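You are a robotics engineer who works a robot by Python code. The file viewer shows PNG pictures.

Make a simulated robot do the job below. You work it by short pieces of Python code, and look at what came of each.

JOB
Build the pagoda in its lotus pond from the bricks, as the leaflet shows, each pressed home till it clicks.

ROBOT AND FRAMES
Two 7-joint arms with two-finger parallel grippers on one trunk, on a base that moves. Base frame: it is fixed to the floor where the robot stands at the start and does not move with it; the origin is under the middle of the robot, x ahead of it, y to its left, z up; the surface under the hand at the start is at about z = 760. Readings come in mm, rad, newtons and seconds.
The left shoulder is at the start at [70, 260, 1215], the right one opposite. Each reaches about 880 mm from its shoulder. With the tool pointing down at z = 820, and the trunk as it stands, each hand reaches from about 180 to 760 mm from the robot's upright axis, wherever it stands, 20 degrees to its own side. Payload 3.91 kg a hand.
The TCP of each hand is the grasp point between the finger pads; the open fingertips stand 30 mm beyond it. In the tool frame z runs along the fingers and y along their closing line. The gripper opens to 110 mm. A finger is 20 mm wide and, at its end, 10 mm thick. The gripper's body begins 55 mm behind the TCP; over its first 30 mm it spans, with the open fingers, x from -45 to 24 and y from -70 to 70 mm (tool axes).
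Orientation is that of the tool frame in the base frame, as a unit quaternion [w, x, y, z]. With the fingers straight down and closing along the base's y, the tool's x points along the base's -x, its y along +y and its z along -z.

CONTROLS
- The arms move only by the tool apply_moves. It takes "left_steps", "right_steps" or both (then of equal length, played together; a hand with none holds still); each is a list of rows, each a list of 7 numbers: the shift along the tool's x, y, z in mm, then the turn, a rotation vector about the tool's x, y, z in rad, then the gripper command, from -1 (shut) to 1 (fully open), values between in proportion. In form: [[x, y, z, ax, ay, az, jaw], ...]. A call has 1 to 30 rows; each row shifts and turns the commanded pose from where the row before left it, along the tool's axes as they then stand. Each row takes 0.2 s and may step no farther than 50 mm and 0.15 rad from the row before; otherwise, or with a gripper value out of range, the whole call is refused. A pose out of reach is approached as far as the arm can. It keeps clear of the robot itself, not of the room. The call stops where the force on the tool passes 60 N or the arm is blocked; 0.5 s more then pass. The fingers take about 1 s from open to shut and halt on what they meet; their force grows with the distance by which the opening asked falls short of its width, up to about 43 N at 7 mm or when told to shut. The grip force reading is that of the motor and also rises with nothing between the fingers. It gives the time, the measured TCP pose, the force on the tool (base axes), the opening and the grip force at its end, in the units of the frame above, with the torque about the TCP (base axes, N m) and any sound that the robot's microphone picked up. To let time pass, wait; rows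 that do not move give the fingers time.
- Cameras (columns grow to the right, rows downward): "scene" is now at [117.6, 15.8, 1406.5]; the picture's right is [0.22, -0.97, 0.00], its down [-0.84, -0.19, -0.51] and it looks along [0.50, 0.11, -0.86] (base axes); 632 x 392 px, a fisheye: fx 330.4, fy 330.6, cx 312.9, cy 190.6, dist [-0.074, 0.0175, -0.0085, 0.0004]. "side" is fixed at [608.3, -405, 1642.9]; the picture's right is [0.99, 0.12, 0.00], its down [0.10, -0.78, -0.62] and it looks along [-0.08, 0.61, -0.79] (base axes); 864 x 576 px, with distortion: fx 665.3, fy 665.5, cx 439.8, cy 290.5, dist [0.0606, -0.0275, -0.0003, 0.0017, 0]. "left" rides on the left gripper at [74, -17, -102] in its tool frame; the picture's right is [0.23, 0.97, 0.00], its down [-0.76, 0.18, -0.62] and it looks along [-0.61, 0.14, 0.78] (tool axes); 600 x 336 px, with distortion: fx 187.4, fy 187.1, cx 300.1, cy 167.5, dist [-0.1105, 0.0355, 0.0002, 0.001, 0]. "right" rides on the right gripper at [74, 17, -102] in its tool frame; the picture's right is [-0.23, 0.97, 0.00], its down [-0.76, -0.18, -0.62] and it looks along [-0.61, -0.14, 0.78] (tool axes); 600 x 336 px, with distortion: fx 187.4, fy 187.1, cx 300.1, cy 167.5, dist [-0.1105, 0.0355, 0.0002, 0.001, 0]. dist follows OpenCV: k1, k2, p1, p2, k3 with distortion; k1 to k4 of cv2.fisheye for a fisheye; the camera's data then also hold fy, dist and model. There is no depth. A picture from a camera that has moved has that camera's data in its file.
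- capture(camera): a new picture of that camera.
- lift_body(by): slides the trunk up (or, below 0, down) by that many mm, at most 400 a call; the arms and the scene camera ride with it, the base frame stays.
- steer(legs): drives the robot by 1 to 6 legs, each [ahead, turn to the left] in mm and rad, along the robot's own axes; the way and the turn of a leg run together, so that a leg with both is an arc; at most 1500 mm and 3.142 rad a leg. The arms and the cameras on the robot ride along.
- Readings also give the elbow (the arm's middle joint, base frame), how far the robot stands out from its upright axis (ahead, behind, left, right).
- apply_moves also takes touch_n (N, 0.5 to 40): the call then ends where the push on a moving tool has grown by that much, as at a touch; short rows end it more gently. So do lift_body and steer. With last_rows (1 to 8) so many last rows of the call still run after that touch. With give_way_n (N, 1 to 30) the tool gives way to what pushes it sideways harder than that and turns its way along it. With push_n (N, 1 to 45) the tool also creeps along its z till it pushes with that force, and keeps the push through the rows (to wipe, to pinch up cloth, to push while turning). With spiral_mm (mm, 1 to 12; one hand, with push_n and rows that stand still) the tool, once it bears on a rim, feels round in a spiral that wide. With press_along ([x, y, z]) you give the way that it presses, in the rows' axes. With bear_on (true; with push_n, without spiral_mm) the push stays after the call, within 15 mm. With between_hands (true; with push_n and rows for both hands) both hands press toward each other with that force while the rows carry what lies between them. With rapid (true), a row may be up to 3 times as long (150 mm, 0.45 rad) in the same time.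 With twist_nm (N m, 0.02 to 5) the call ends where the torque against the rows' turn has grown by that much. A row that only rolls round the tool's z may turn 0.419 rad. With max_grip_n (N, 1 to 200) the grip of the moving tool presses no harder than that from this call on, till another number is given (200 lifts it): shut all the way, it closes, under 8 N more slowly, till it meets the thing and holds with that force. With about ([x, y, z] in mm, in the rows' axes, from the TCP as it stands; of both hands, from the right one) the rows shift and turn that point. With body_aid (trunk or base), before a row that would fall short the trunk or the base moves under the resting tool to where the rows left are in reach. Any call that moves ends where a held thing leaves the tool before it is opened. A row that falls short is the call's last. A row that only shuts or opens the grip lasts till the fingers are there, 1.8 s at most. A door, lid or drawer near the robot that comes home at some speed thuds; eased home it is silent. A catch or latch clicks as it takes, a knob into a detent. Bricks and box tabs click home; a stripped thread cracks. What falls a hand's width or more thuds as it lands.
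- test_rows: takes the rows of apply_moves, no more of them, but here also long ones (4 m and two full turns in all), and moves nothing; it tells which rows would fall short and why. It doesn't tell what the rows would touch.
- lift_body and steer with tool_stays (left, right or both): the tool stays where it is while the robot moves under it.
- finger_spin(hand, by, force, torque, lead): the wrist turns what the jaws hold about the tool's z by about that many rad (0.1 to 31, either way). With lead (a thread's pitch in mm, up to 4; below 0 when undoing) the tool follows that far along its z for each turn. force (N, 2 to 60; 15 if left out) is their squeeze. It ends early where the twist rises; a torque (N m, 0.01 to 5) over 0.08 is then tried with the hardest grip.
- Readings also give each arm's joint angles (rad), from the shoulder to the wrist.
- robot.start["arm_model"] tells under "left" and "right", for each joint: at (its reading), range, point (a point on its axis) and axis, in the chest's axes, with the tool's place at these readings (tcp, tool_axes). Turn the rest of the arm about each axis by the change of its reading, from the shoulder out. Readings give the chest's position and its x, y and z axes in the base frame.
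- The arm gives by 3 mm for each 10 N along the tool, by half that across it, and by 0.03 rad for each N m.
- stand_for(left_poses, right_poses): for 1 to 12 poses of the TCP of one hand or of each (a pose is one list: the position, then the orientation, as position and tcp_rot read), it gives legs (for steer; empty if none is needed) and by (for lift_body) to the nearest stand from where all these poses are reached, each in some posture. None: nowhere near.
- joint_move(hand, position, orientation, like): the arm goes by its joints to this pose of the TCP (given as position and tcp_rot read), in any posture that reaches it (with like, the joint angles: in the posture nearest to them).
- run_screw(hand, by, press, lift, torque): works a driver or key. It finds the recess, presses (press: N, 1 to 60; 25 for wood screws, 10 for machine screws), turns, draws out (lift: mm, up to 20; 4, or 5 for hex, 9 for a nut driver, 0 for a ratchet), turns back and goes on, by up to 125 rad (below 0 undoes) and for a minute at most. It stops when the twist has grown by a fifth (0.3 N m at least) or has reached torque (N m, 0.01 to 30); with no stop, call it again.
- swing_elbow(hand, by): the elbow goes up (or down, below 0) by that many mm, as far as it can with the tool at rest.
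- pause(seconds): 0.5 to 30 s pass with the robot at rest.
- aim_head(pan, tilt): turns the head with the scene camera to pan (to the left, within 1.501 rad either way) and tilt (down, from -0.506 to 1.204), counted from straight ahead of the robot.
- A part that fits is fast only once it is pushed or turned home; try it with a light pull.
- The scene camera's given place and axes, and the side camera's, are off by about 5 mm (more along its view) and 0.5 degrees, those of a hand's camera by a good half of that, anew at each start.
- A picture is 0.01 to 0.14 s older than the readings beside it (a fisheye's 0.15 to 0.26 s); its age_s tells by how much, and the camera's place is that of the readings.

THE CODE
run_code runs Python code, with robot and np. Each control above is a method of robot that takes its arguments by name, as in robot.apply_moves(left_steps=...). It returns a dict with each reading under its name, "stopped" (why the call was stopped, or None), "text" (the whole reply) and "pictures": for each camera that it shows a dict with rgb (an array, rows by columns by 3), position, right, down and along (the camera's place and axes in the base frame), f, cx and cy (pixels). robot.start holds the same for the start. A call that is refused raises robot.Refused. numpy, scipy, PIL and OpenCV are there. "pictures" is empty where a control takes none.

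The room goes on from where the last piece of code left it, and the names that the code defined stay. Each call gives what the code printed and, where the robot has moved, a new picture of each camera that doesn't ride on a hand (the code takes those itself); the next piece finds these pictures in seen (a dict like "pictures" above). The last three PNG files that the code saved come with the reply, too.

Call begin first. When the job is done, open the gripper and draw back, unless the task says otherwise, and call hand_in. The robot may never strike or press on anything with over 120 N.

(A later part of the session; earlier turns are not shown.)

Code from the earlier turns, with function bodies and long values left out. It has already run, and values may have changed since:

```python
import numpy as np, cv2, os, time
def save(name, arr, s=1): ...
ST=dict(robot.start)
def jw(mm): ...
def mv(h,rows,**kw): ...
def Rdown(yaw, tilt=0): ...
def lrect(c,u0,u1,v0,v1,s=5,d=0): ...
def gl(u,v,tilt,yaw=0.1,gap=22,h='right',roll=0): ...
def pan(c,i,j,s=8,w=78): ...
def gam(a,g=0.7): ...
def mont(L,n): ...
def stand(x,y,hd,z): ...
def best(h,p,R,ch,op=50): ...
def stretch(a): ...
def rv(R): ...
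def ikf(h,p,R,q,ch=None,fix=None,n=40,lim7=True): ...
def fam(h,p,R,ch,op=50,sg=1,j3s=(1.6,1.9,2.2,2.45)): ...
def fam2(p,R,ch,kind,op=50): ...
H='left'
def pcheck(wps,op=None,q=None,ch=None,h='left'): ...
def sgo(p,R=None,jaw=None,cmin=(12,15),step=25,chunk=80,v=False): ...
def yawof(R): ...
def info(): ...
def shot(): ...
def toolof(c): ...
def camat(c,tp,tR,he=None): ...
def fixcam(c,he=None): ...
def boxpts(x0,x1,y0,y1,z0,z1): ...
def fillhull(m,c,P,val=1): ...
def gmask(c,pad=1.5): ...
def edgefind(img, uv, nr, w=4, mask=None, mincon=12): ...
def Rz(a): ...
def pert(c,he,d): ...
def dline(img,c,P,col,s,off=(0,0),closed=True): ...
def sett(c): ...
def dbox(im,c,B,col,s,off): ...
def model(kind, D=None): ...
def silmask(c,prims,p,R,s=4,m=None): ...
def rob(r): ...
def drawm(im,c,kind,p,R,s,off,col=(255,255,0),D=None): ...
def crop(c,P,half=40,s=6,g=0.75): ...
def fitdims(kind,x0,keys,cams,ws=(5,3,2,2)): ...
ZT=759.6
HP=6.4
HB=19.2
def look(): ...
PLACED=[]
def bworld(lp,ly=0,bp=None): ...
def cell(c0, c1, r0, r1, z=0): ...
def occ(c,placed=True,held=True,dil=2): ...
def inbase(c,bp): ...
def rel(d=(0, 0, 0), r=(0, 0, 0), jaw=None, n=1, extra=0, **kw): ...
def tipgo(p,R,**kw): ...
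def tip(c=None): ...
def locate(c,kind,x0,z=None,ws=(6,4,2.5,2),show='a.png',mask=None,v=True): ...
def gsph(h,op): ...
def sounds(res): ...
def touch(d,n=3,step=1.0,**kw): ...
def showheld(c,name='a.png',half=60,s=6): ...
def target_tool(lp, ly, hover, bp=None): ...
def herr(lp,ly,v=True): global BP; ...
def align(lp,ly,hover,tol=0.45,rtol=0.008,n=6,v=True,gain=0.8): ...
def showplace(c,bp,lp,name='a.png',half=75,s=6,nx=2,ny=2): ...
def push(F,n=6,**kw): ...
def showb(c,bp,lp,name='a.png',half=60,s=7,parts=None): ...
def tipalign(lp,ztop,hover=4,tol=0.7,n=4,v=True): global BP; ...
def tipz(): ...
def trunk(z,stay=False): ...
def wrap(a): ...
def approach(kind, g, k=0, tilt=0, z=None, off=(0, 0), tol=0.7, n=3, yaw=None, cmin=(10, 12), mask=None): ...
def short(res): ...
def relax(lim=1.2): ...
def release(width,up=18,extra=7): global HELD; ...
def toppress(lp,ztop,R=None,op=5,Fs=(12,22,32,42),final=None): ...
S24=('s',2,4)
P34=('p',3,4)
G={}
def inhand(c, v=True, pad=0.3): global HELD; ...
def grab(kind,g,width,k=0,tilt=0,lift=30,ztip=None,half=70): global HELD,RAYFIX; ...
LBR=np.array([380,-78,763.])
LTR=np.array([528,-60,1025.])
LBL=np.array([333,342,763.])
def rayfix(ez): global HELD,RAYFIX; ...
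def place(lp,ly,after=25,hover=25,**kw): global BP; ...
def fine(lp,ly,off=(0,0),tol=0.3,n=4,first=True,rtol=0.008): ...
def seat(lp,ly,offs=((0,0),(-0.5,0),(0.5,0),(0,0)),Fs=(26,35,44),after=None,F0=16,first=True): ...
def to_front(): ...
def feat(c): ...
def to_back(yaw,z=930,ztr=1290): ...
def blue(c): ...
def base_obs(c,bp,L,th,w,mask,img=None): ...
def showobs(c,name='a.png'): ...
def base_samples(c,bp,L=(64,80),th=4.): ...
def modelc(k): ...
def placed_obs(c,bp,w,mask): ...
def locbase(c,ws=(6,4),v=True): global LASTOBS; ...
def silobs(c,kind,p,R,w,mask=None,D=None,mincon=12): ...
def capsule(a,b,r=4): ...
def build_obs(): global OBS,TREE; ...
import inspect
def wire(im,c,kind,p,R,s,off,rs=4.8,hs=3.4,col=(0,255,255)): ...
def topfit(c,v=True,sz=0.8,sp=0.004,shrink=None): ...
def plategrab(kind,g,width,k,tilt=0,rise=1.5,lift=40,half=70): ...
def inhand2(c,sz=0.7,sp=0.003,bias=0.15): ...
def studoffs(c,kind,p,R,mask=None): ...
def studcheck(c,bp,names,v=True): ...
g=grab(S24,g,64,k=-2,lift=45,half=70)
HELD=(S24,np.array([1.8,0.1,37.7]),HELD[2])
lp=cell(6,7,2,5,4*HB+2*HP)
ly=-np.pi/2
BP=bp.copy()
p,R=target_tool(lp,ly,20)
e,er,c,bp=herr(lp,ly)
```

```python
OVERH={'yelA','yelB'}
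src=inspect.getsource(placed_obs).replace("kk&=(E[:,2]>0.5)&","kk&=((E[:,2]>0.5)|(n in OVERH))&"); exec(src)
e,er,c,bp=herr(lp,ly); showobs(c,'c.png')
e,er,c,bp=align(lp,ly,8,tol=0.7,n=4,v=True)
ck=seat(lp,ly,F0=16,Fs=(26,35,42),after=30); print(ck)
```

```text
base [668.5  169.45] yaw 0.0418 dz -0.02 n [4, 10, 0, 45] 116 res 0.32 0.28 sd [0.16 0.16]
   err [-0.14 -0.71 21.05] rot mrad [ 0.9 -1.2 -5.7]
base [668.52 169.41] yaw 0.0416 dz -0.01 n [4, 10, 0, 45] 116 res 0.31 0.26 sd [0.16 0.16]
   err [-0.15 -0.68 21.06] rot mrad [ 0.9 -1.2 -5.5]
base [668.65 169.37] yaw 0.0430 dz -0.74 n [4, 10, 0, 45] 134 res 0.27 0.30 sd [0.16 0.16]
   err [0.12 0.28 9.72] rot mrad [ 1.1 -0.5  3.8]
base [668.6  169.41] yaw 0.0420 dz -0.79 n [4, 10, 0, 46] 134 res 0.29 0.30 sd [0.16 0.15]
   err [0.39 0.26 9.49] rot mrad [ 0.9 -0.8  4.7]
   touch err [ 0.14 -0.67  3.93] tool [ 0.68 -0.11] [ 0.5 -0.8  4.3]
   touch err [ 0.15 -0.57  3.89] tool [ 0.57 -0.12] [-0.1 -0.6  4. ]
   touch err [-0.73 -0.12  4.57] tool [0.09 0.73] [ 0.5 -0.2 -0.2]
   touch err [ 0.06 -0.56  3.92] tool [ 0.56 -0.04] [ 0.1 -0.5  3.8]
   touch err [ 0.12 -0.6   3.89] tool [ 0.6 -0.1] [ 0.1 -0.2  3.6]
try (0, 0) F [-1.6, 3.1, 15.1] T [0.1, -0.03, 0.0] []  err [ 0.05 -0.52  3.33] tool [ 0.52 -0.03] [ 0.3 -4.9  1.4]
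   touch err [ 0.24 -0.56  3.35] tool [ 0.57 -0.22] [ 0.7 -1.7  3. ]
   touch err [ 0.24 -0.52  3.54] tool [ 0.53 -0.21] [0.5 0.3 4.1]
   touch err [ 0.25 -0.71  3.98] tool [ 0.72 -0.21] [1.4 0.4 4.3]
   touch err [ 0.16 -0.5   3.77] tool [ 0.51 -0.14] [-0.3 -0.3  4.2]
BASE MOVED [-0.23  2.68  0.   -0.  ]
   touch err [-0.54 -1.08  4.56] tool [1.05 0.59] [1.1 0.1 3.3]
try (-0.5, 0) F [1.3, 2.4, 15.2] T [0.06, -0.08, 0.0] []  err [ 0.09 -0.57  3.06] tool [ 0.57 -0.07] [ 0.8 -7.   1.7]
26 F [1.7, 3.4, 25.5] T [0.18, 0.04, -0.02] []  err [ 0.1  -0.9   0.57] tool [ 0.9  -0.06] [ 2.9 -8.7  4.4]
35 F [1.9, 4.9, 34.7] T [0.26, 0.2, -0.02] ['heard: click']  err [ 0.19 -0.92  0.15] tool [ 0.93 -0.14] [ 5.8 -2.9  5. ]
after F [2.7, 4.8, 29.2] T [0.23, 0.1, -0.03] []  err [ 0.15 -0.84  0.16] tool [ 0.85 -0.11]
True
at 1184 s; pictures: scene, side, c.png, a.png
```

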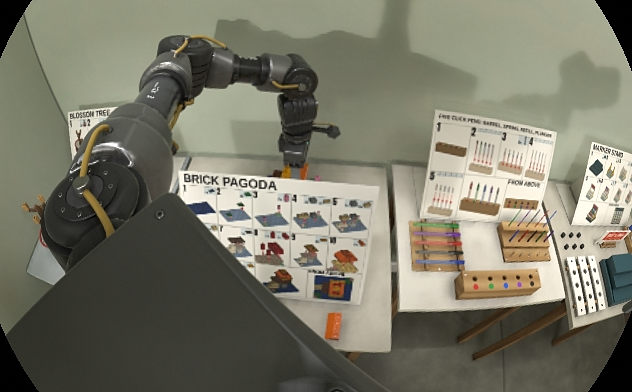

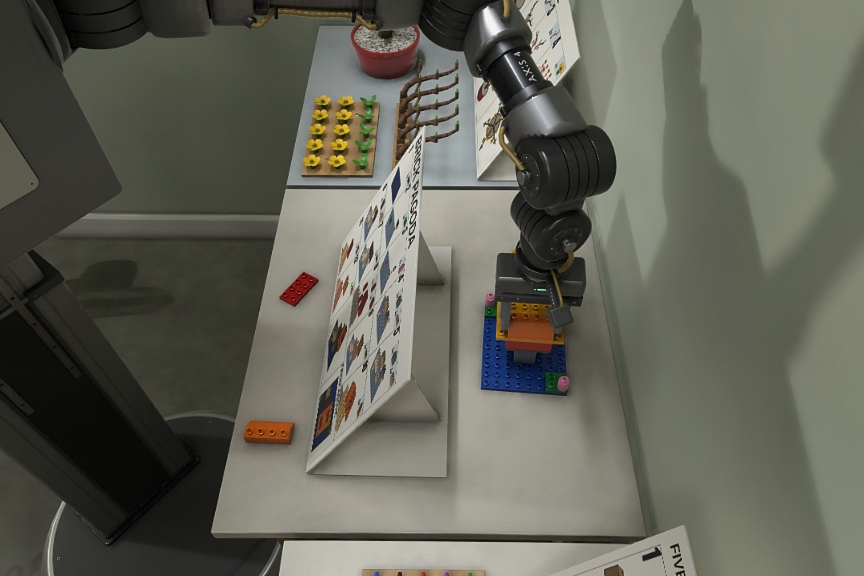

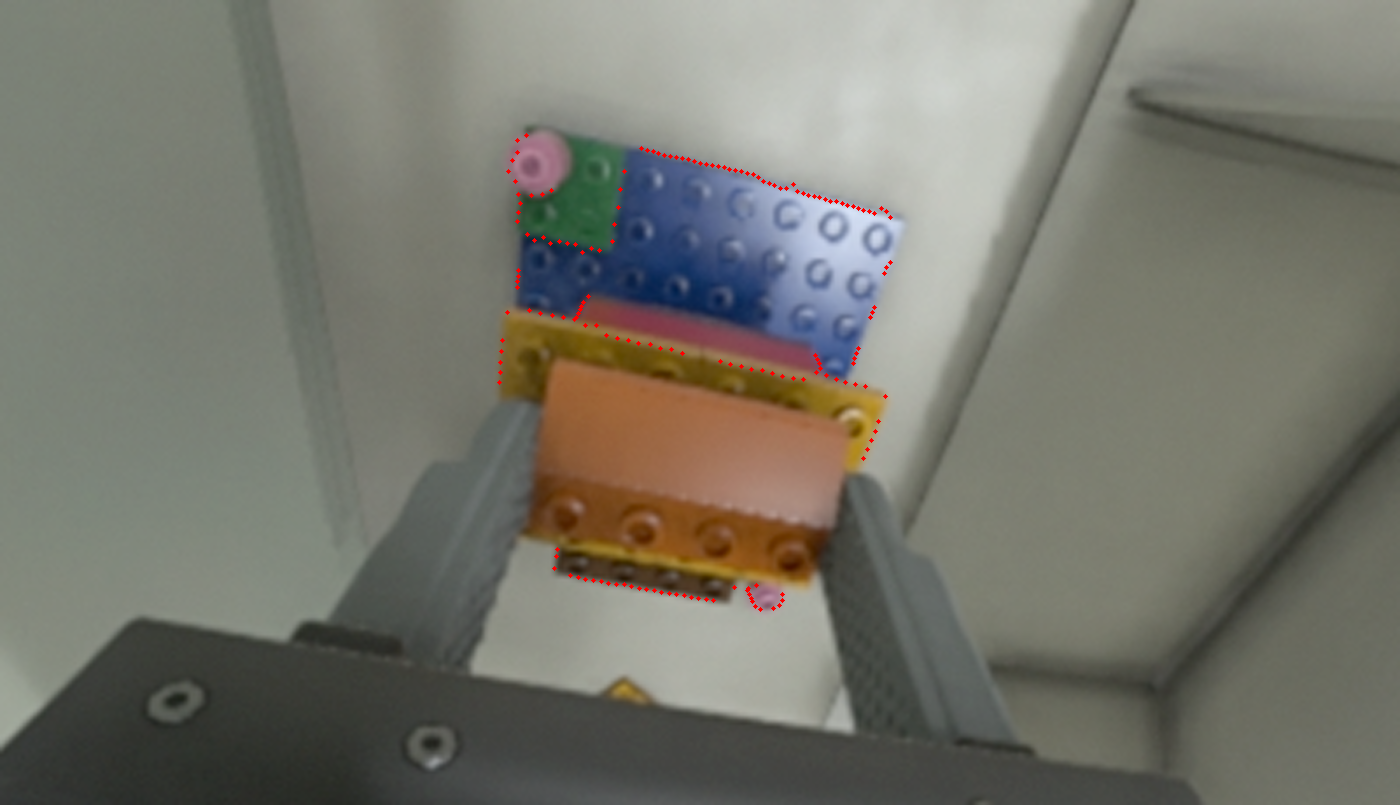

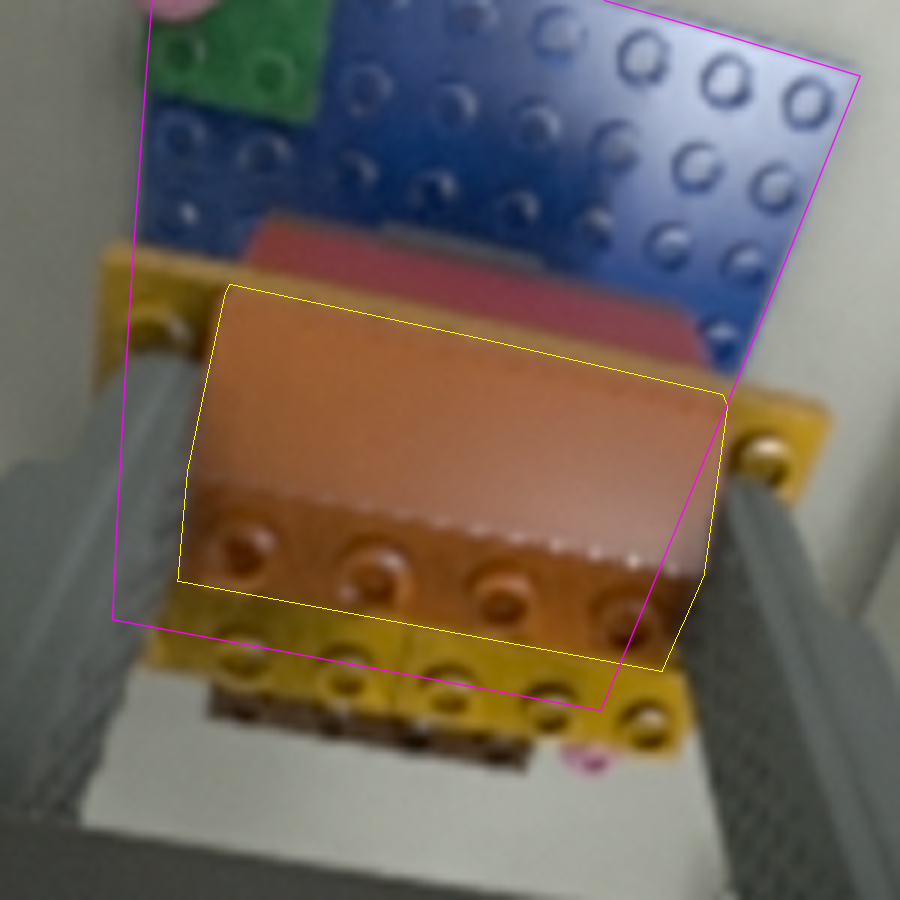

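```python
release(64,up=40); PLACED.append(('slopeB',S24,lp,ly))
c,bp=locbase(look()); BP=bp.copy(); print(BP)
s0=robot.start['pictures']['side']; s1=robot.capture(camera='side')['pictures']['side']
a=s0['rgb'][270:430,440:610]; b=s1['rgb'][270:430,440:610]
save('a.png',np.hstack([a,b]),5)
```

```text
release [-0.1  -0.47  0.27] F [0.0, 0.4, 0.7] T [0.0, 0.01, 0.05] [] 
up F [-0.3, -0.4, -0.2] T [0.02, -0.03, 0.01] [] 
base [667.44 173.78] yaw 0.0435 dz -0.22 n [4, 10, 0, 46] 185 res 0.26 0.23 sd [0.14 0.17]
[667.44 173.78 765.54   0.04]
at 1191 s; pictures: scene, side, a.png
```

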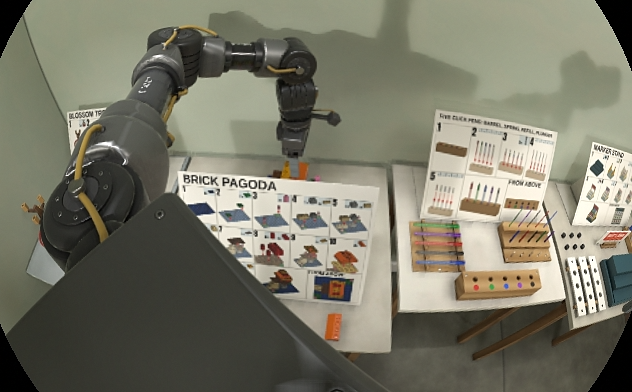

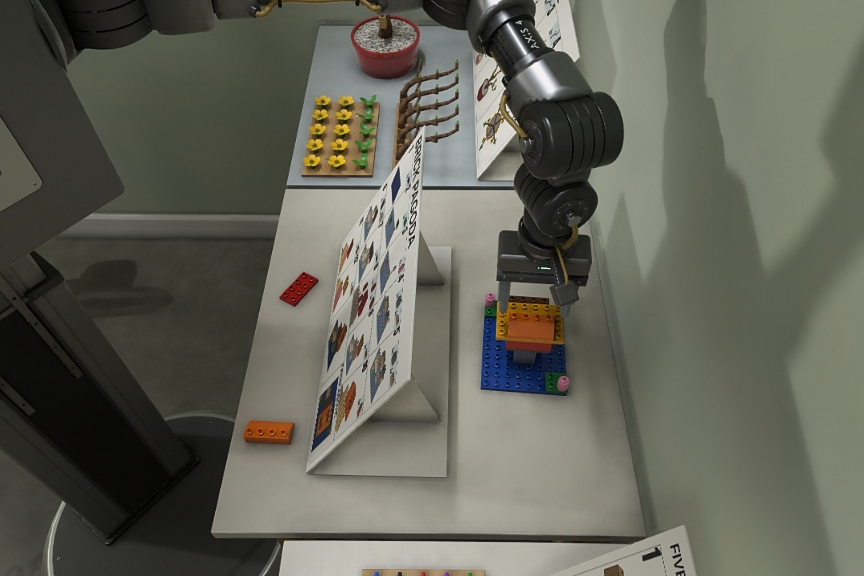

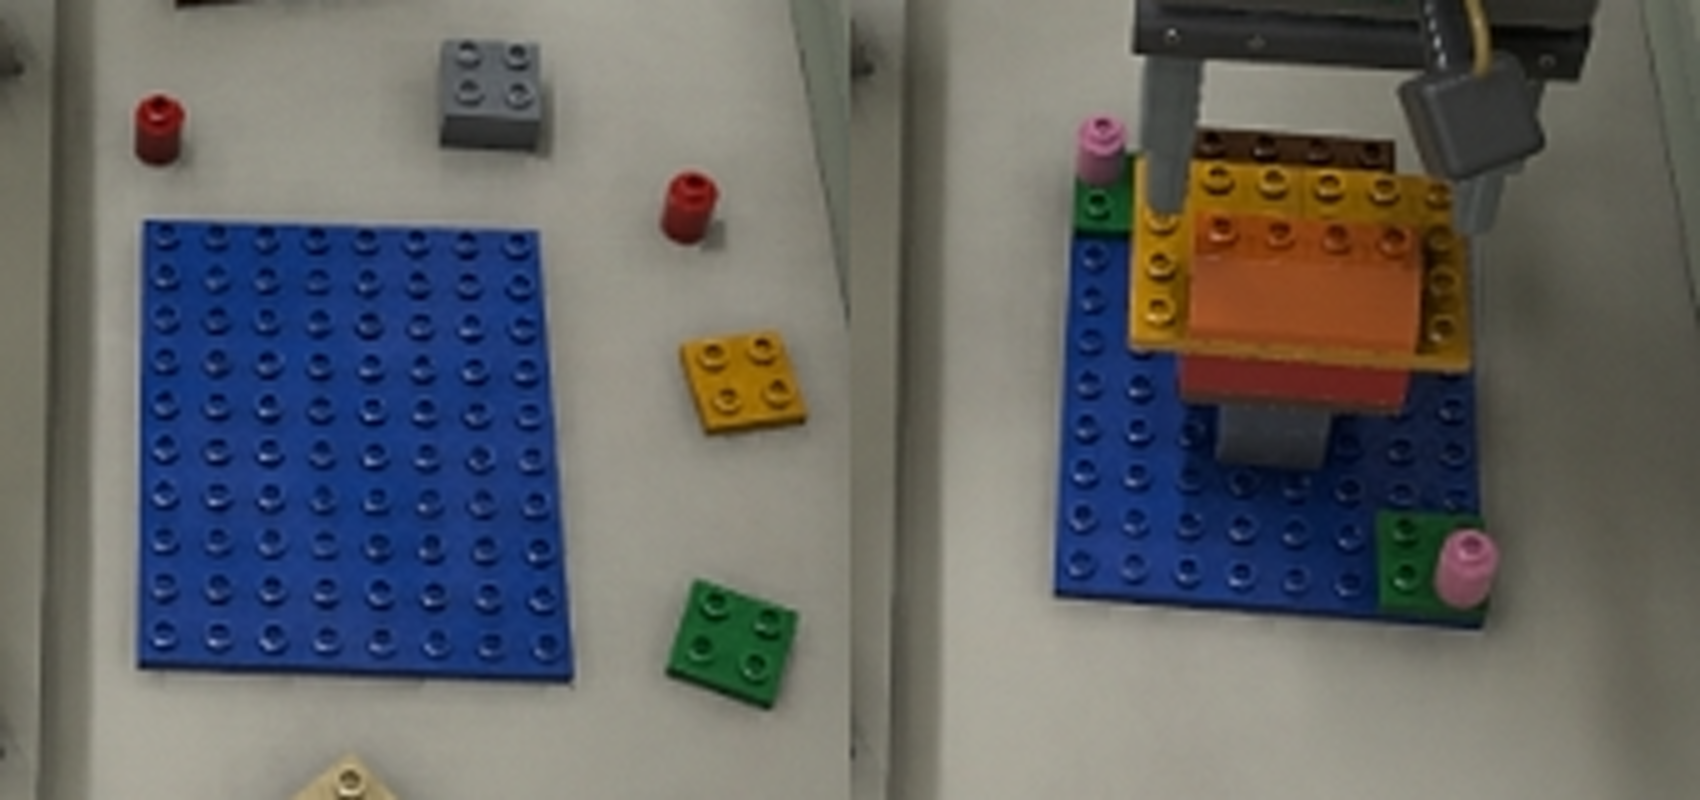

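```python
sgo((665,150,975),Rdown(-4.0),jaw=jw(82)); sgo((660,150,990),Rdown(-2.6))
to_front()
c=look(); save('b.png',gam(c['rgb']),2)
g=locate(c,S24,(315,-17,np.pi/2),show='a.png',ws=(12,8,6,4,2.5,2))
```

```text
pos [345.6, -29.2, 981.9] yaw -1.499 clear (71, 177) q [1.37, 0.29, -2.12, 2.24, -1.19, -0.52, 2.52] F [0.0, -0.7, -0.3] op 82.3 chestz 1417.7
part [316.969, -18.007, 1.646] n 85 res 0.17
at 1208 s; pictures: scene, side, b.png, a.png
```

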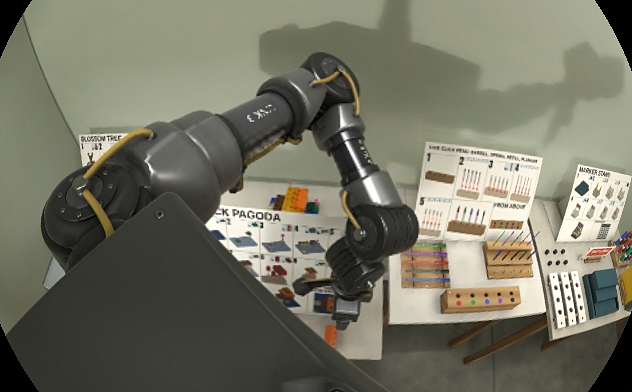

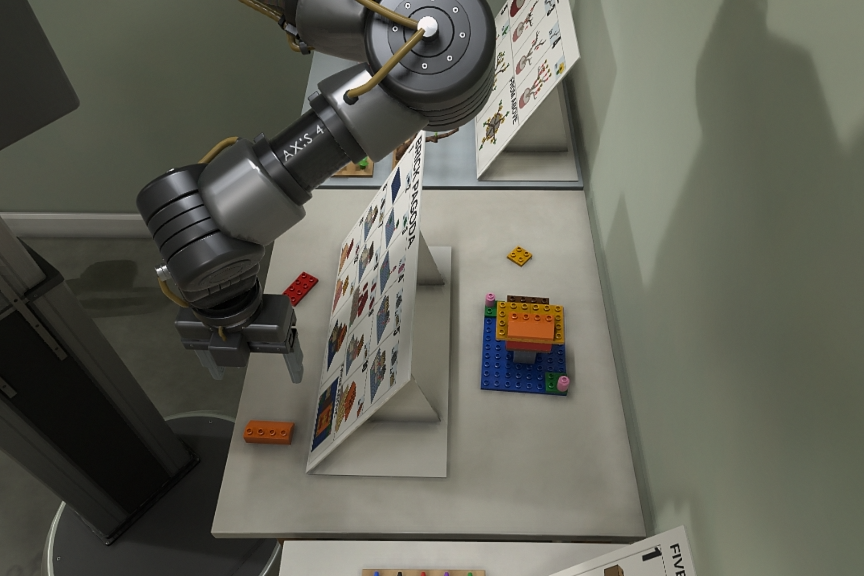

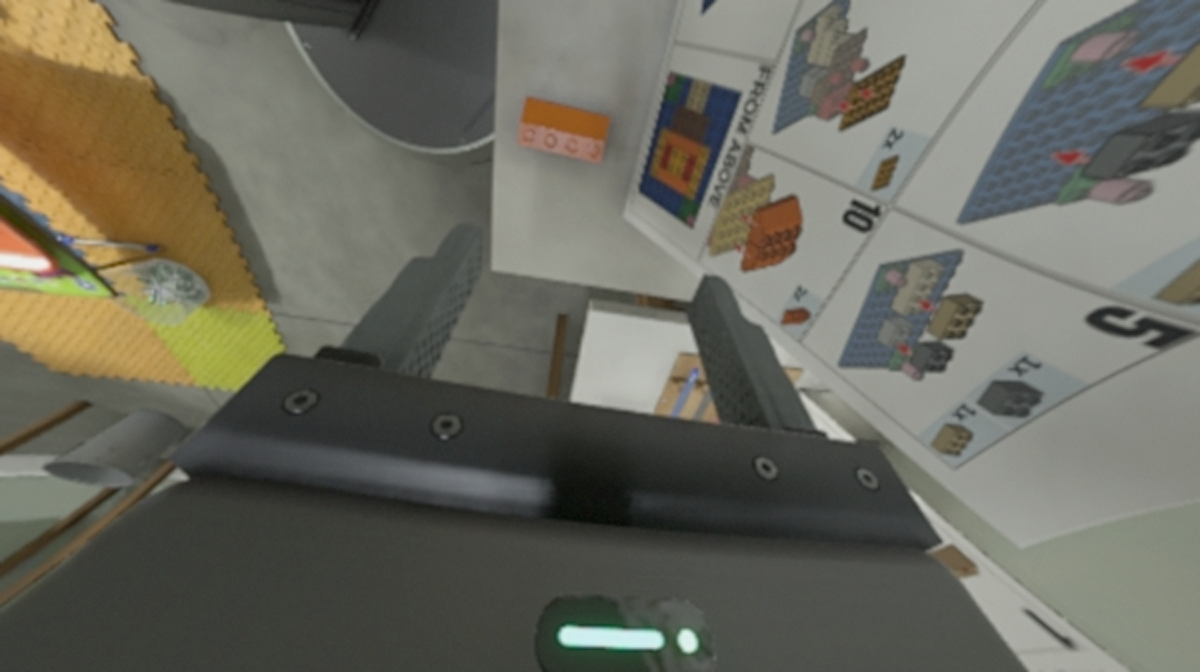

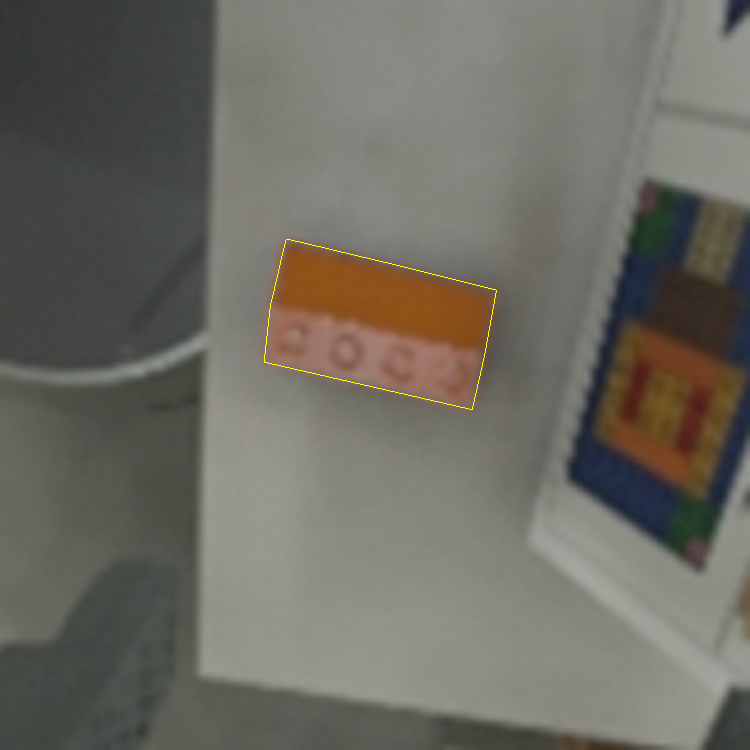

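```python
R=Rdown(g[2]-np.pi); p=np.r_[g[:2],ZT+7]-30*R[:,2]
print(pcheck([(p+[0,0,90],R),(p,R)],80))
sgo(p+[0,0,90],R,v=True)
c=look(); g=locate(c,S24,g,show=None)
g,c=approach(S24,g,k=-2,z=34,off=(-1,0)); info()
mv(H,[[0,0,0,0,0,0,jw(77)]]*2)
g,c=approach(S24,g,k=-2,z=7,off=(-1,0)); info()
g=grab(S24,g,64,k=-2,lift=45,half=70); print(HELD); info(); inhand2(look())
```

```text
[([48, 129], 0.0, [1.14, 0.28, -2.19, 2.01, -1.05, -0.68, 2.3]), ([3, 76], 0.0, [0.97, 0.27, -2.23, 1.71, -0.8, -0.67, 1.98])]
pos [318.6, -19.0, 886.1] yaw -1.499 clear (47, 131) q [1.15, 0.27, -2.18, 2.01, -1.06, -0.67, 2.31] F [-0.3, 0.0, -0.3] op 82.3 chestz 1417.3
part [318.099, -17.916, 1.647] n 62 res 0.18
approach: part [317.607, -17.634, 1.642] tip [317.7 -19.  793.6]
pos [317.4, -18.1, 823.7] yaw -1.501 clear (16, 85) q [0.99, 0.31, -2.15, 1.8, -0.92, -0.7, 2.03] F [0.0, -0.2, -0.1] op 82.3 chestz 1417.6
Traceback (most recent call last):
  File "code132", line 7, in <module>
    g,c=approach(S24,g,k=-2,z=7,off=(-1,0)); info()
        ~~~~~~~~^^^^^^^^^^^^^^^^^^^^^^^^^^^
  File "code44", line 7, in approach
    if i==0: tipgo(pt,R,cmin=cmin,step=12)
             ~~~~~^^^^^^^^^^^^^^^^^^^^^^^^
  File "code31", line 2, in tipgo
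    def tipgo(p,R,**kw): return sgo(np.array(p,float)-30*R[:,2],R,**kw)
                                ~~~^^^^^^^^^^^^^^^^^^^^^^^^^^^^^^^^^^^^
  File "code21", line 16, in sgo
    if pc[0][0]<cmin[0] or pc[0][1]<cmin[1]: raise RuntimeError('predicted clearance %s'%(pc,))
                                             ^^^^^^^^^^^^^^^^^^^^^^^^^^^^^^^^^^^^^^^^^^^^^^^^^^
RuntimeError: predicted clearance ([4, 73], 0.0, [0.94, 0.3, -2.16, 1.7, -0.84, -0.69, 1.94])
at 1213 s; pictures: scene, side
```

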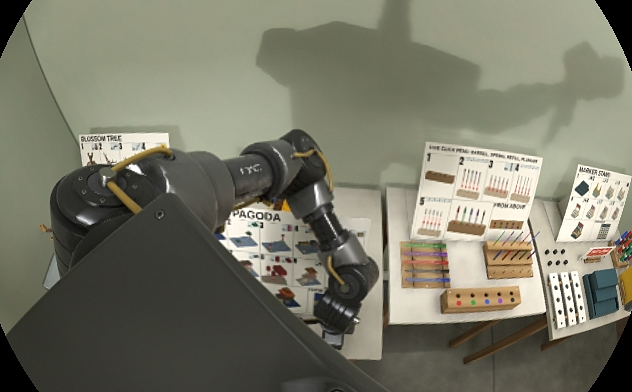

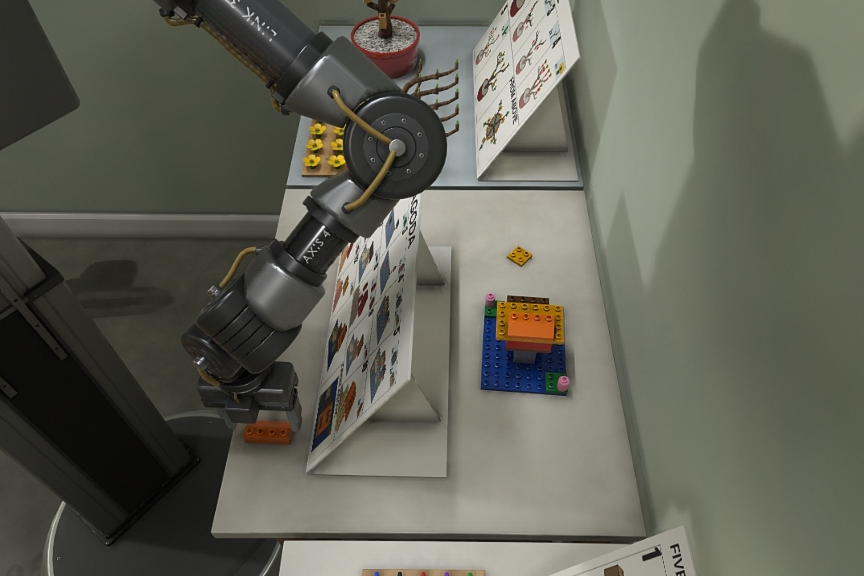

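```python
c=look(); print(LBR,LTR,ST['left_opening'])
im,off=crop(c,np.r_[g[0]+30,g[1],ZT],90,7)
dline(im,c,[LBR,LBL*0.3+LBR*0.7],(255,0,255),7,off,closed=False)
Rr=Rdown(g[2]-np.pi); pt=np.r_[g[:2],ZT]+Rz(g[2])@[-1,0,0]
for s in(-1,1): dline(im,c,[pt+Rr@np.array([a,s*b,0]) for a,b in((-10,36),(10,36),(10,46),(-10,46))],(0,255,255),7,off)
save('a.png',im)
```

```text
[380. -78. 763.] [ 528.  -60. 1025.] 77.0
at 1213 s; pictures: a.png
```

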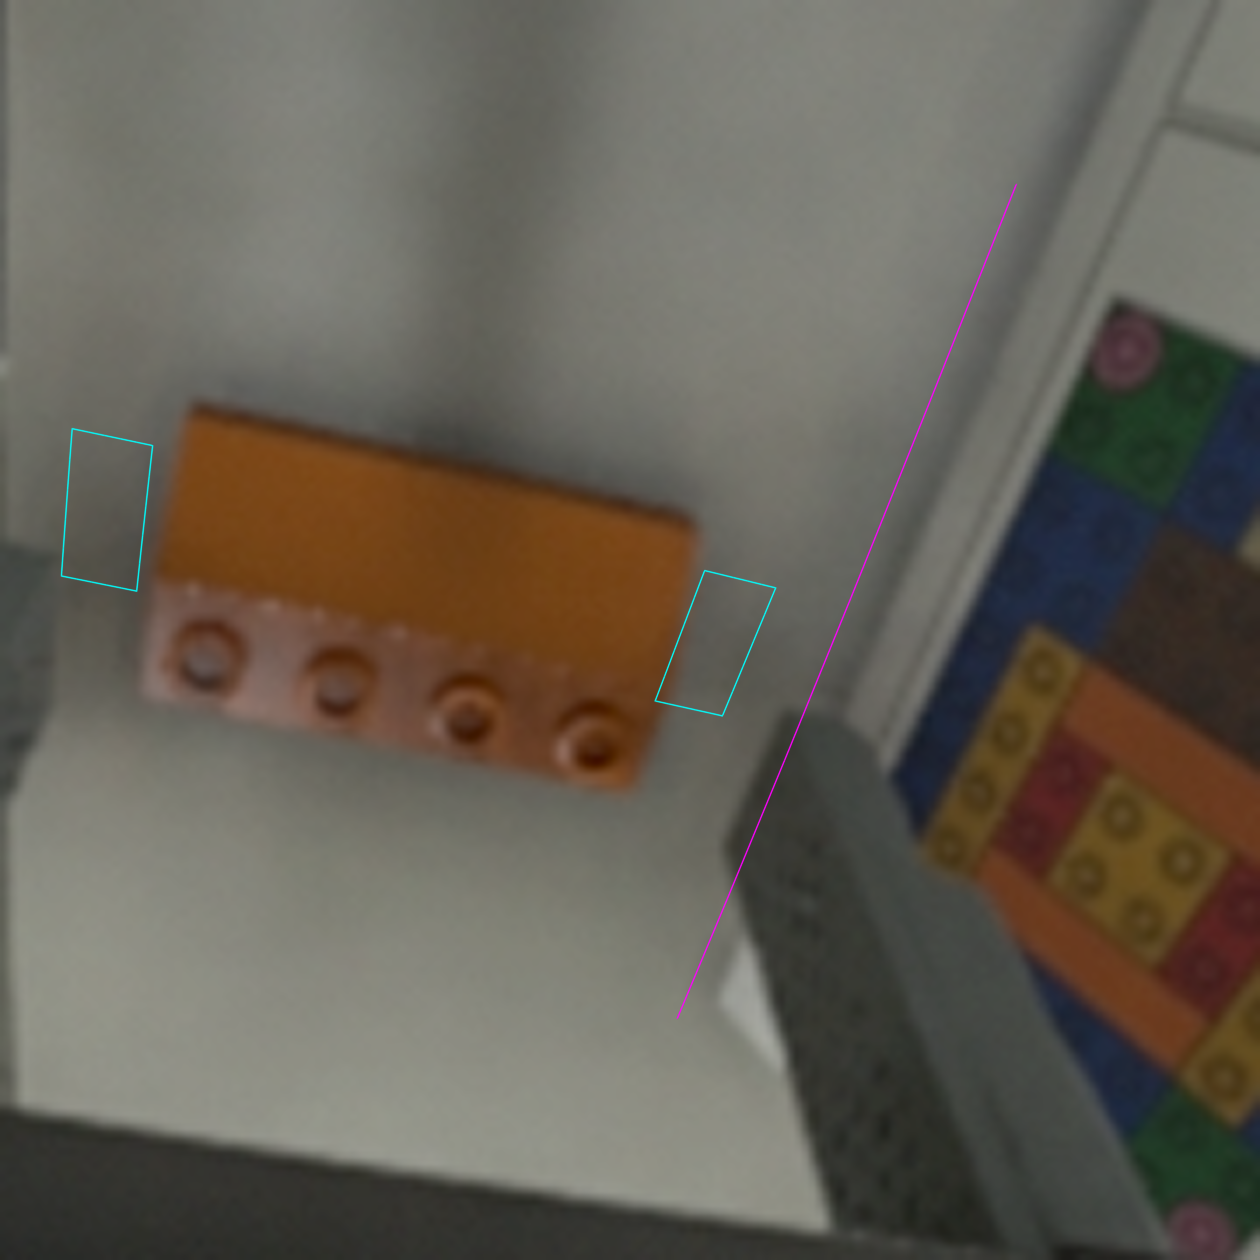

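```python
mv(H,[[0,0,0,0,0,0,jw(73)]]*2)
g,c=approach(S24,g,k=-2,z=25,off=(-1,0),cmin=(2,12))
g,c=approach(S24,g,k=-2,z=7,off=(-1,0),cmin=(2,12)); info()
g=grab(S24,g,64,k=-2,lift=45,half=70); print(HELD); info(); inhand2(look())
```

```text
approach: part [316.876, -17.434, 1.642] tip [317.  -18.1 784.2]
approach: part [317.318, -17.409, 1.642] tip [317.4 -18.8 766.2]
pos [316.2, -19.2, 796.0] yaw -1.501 clear (6, 73) q [0.94, 0.3, -2.15, 1.69, -0.85, -0.68, 1.94] F [0.8, 0.0, 0.3] op 73.3 chestz 1417.6
opening 62.6 grip 43.1 F [1.0, -0.1, -0.5]
part [316.925, -17.691, 1.642] n 48 res 0.25
in hand [ 1.14  0.23 36.81] rot dev [-5.4 -6.   2.3]
lifted: opening 62.6 F [-0.5, -0.8, -0.3] None
in hand refit [ 1.12  0.04 -0.  ] n 50 near 20 0.15 far 24 0.47
(('s', 2, 4), array([ 1.12,  0.15, 36.81]), array([[ 1.  ,  0.  ,  0.01],
       [ 0.  , -1.  ,  0.  ],
       [ 0.01,  0.  , -1.  ]]))
pos [317.6, -19.3, 841.7] yaw -1.497 clear (32, 95) q [1.01, 0.31, -2.13, 1.85, -0.98, -0.69, 2.1] F [-0.5, -0.8, -0.3] op 62.6 chestz 1417.5
inhand2 [ 1.1   0.13 37.03] pitch -0.0001 yaw 0.0010 [('near', 20, 0.2), ('far', 24, 0.3), ('l', 3, -0.45), ('r', 3, -1.02)]
at 1219 s; pictures: scene, side, a.png
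```

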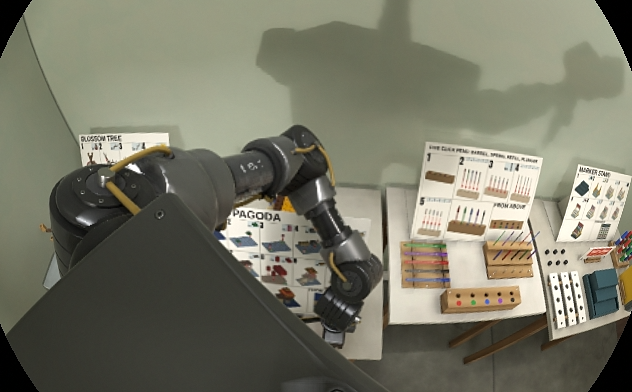

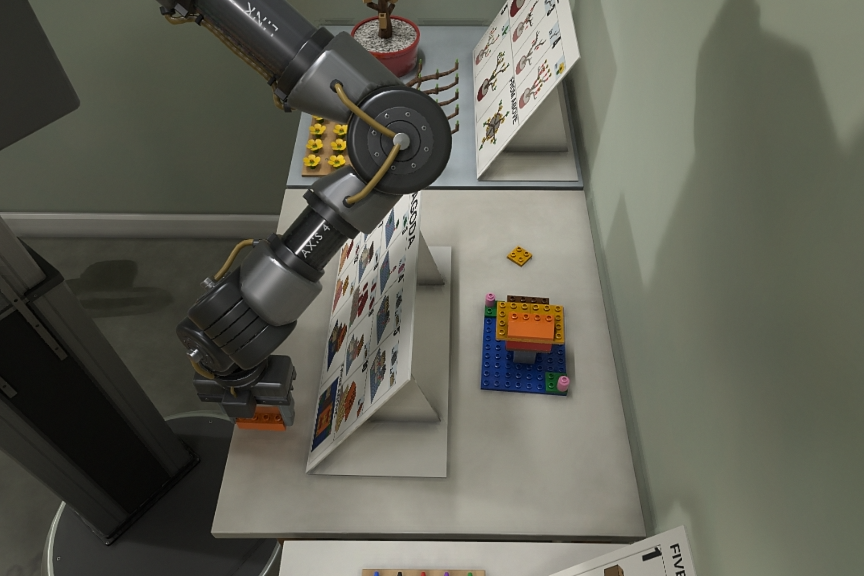

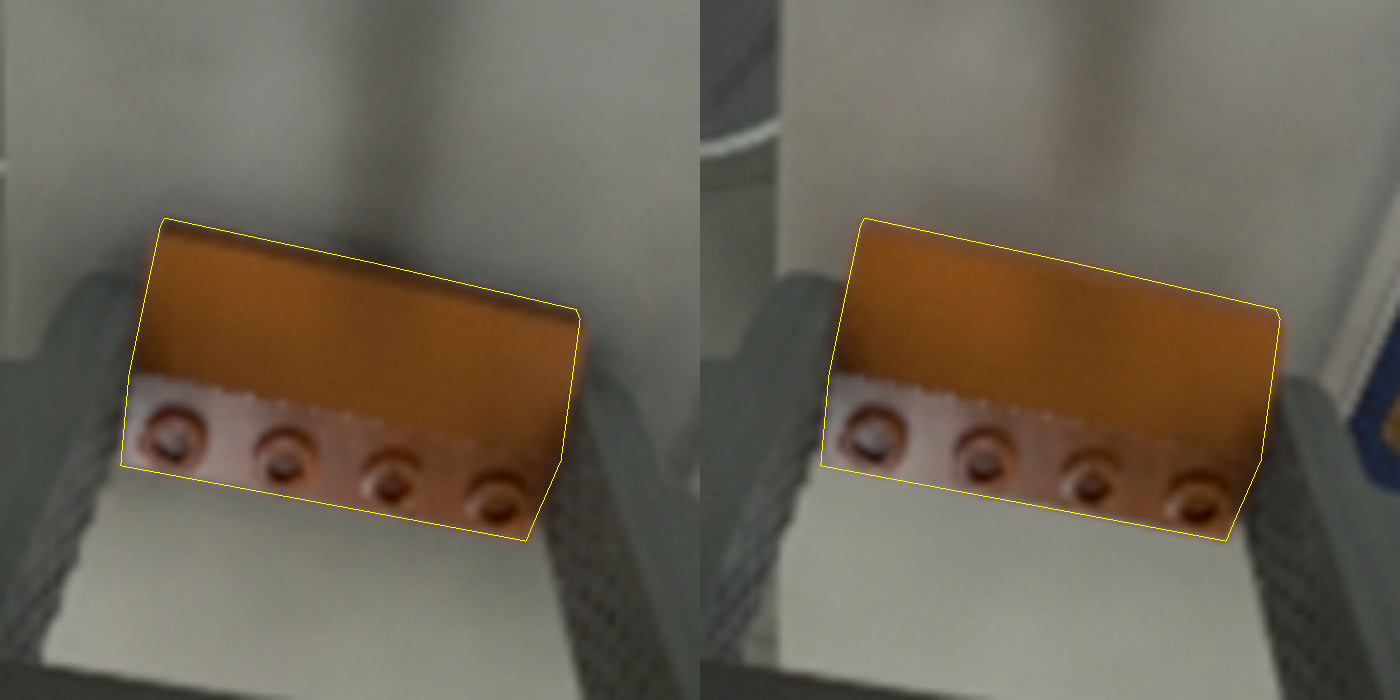

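```python
sgo((322,-22,900),Rdown(-1.5)); to_back(-1.53,z=975,ztr=1300)
lp=cell(4,5,2,5,4*HB+2*HP); ly=np.pi/2; print(lp)
p,R=target_tool(lp+[0,4,0],ly,50); print(yawof(R)); sgo(p,R,v=True)
c,bp=locbase(look(),ws=(7,5,3,2)); print(bp-BP); BP=bp.copy()
e,er,c,bp=align(lp+[0,4,0],ly,38,tol=0.8,n=2); 
e,er,c,bp=align(lp+[0,4,0],ly,27,tol=0.8,n=2); showobs(c,'a.png')
```

```text
pos [660.4, 169.8, 974.5] yaw -1.528 clear (82, 99) q [1.77, 1.06, -2.11, 1.69, -1.2, 0.06, 1.19] F [-0.3, 0.1, -0.1] op 62.6 chestz 1300.6
[ 0.   0.  89.6]
-1.5273240000542885
pos [665.9, 176.0, 940.6] yaw -1.528 clear (77, 92) q [1.69, 1.05, -2.12, 1.62, -1.12, 0.03, 1.15] F [0.1, 0.1, -0.2] op 62.6 chestz 1300.6
base [668.6  172.78] yaw 0.0479 dz -0.55 n [16, 11, 7, 0] 115 res 0.10 0.22 sd [0.17 0.17]
[ 1.17 -1.01  0.    0.  ]
base [668.55 172.79] yaw 0.0475 dz -0.62 n [16, 10, 6, 0] 121 res 0.09 0.22 sd [0.17 0.17]
   err [-0.96  0.4  48.42] rot mrad [-5.2 -3.8 -5.6]
base [667.79 173.34] yaw 0.0477 dz -1.07 n [16, 10, 7, 0] 114 res 0.11 0.23 sd [0.16 0.16]
   err [-0.42 -0.16 40.25] rot mrad [2.4 7.6 2.8]
base [668.97 173.04] yaw 0.0439 dz -0.99 n [16, 10, 7, 0] 119 res 0.13 0.22 sd [0.16 0.16]
   err [ 0.24 -0.01 37.96] rot mrad [ 4.9 -2.   4.7]
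base [668.44 173.41] yaw 0.0441 dz -1.15 n [16, 10, 7, 0] 113 res 0.16 0.22 sd [0.16 0.14]
   err [-0.59 -0.19 29.64] rot mrad [-4.6 -3.3 -3. ]
at 1235 s; pictures: scene, side, a.png
```

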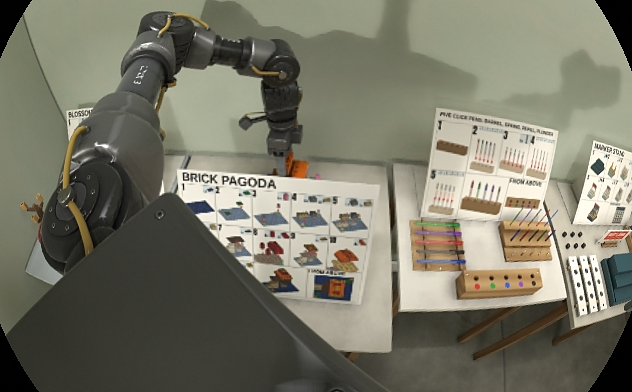

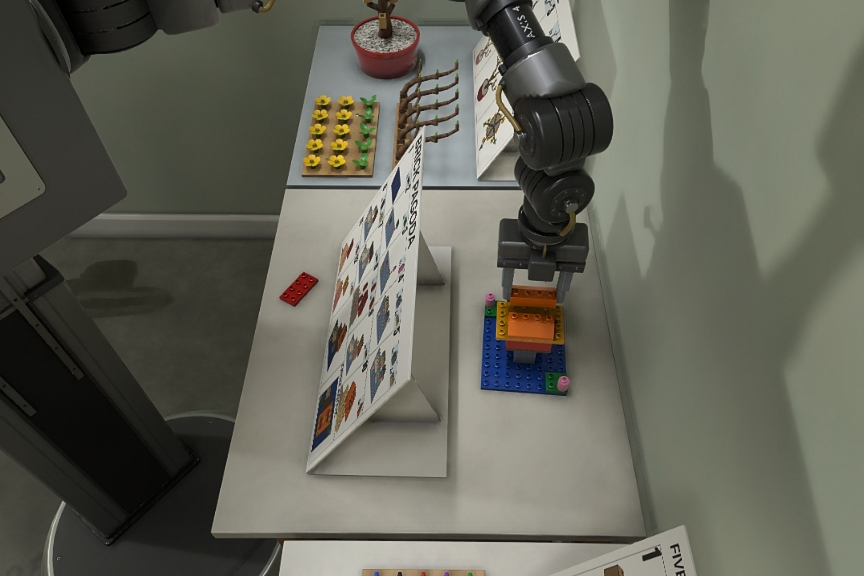

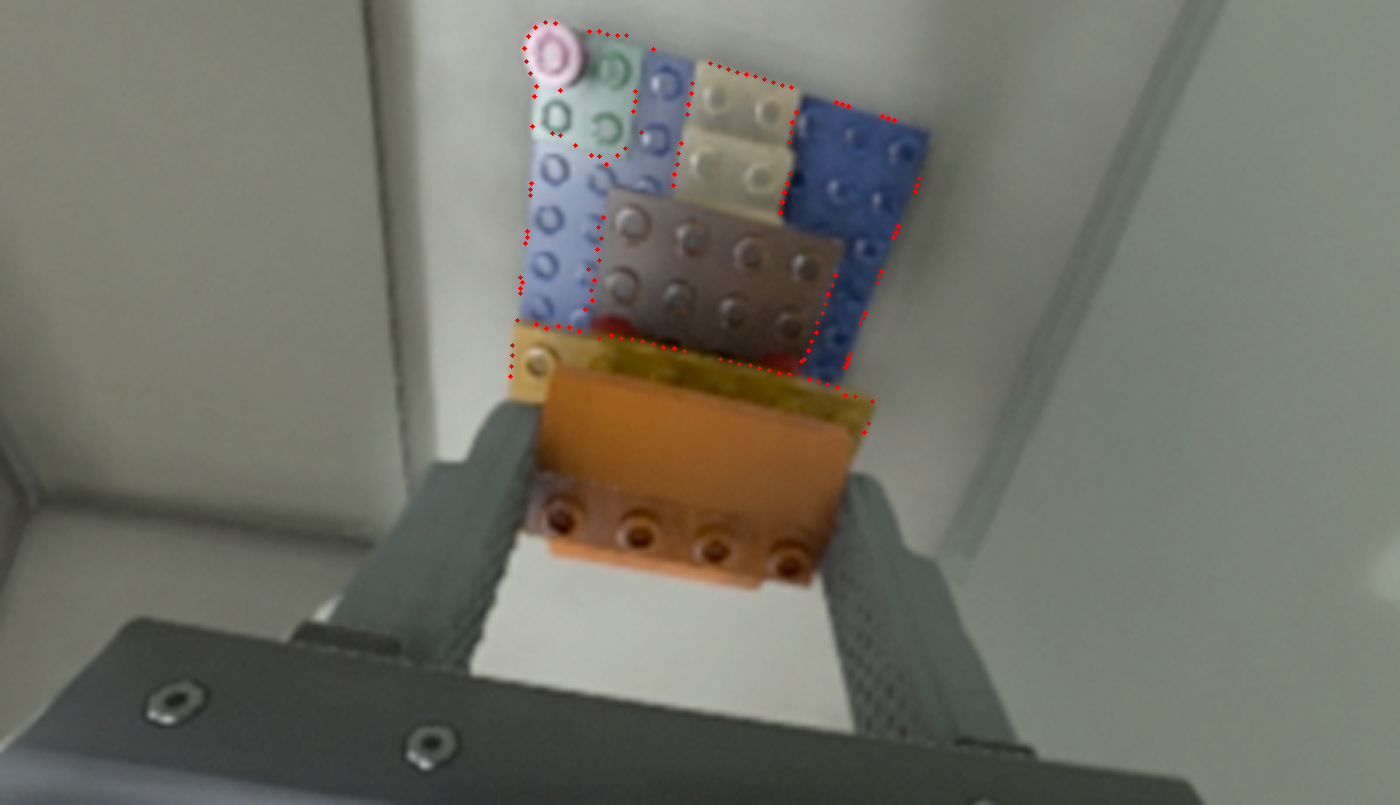

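```python
src=inspect.getsource(fine).replace('same>=2','same>=1'); exec(src)
res=touch(19,2.5,2.0); print(short(res))
e,er,c,bp=align(lp+[0,2.0,0],ly,8.5,tol=0.7,n=3)
ck=seat(lp,ly,offs=((0.7,0),(0.2,0),(1.2,0),(-0.3,0)),F0=20,Fs=(27,35,42),after=32); print(ck)
```

```text
F [-0.3, -0.6, -0.1] T [-0.02, 0.01, -0.01] [] 
base [667.42 173.02] yaw 0.0435 dz -1.61 n [17, 11, 8, 0] 108 res 0.22 0.31 sd [0.15 0.14]
   err [0.3  2.61 7.83] rot mrad [-4.9 -2.5 -3.3]
base [668.23 173.63] yaw 0.0413 dz -1.56 n [16, 10, 8, 0] 112 res 0.22 0.36 sd [0.15 0.14]
   err [0.3  0.35 7.37] rot mrad [ 3.5 -1.1  9. ]
base [667.95 172.83] yaw 0.0447 dz -1.15 n [16, 10, 7, 0] 125 res 0.13 0.30 sd [0.15 0.14]
   err [-0.62  0.13  8.82] rot mrad [ 2.   8.8 -2.9]
   touch err [-1.01  2.95  2.42] tool [ 2.99 -0.88] [-0.5  5.6 -1.6]
   touch err [0.55 0.61 2.81] tool [0.58 0.57] [ 2.4 -2.5 -1.3]
try (0.7, 0) F [0.3, 4.6, 21.3] T [-0.09, 0.22, -0.02] []  err [0.09 0.34 2.4 ] tool [0.33 0.1 ] [-1.3 -1.8 -1.3]
base [667.54 172.62] yaw 0.0421 dz -1.47 n [16, 10, 8, 0] 116 res 0.21 0.37 sd [0.14 0.14]
27 F [0.0, 6.1, 26.2] T [-0.11, 0.23, -0.04] []  err [-0.07  0.23  2.33] tool [ 0.23 -0.06] [-3.  -3.  -2.2]
35 F [1.3, 7.2, 35.1] T [-0.04, 0.17, -0.01] []  err [0.01 0.07 2.4 ] tool [0.07 0.02] [-1.8 -8.9 -1.1]
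42 F [1.3, 5.4, 41.9] T [-0.05, 0.13, 0.02] []  err [0.04 0.15 1.92] tool [0.15 0.04] [ -4.7 -12.6  -0.5]
False
at 1251 s; pictures: scene, side, a.png
```

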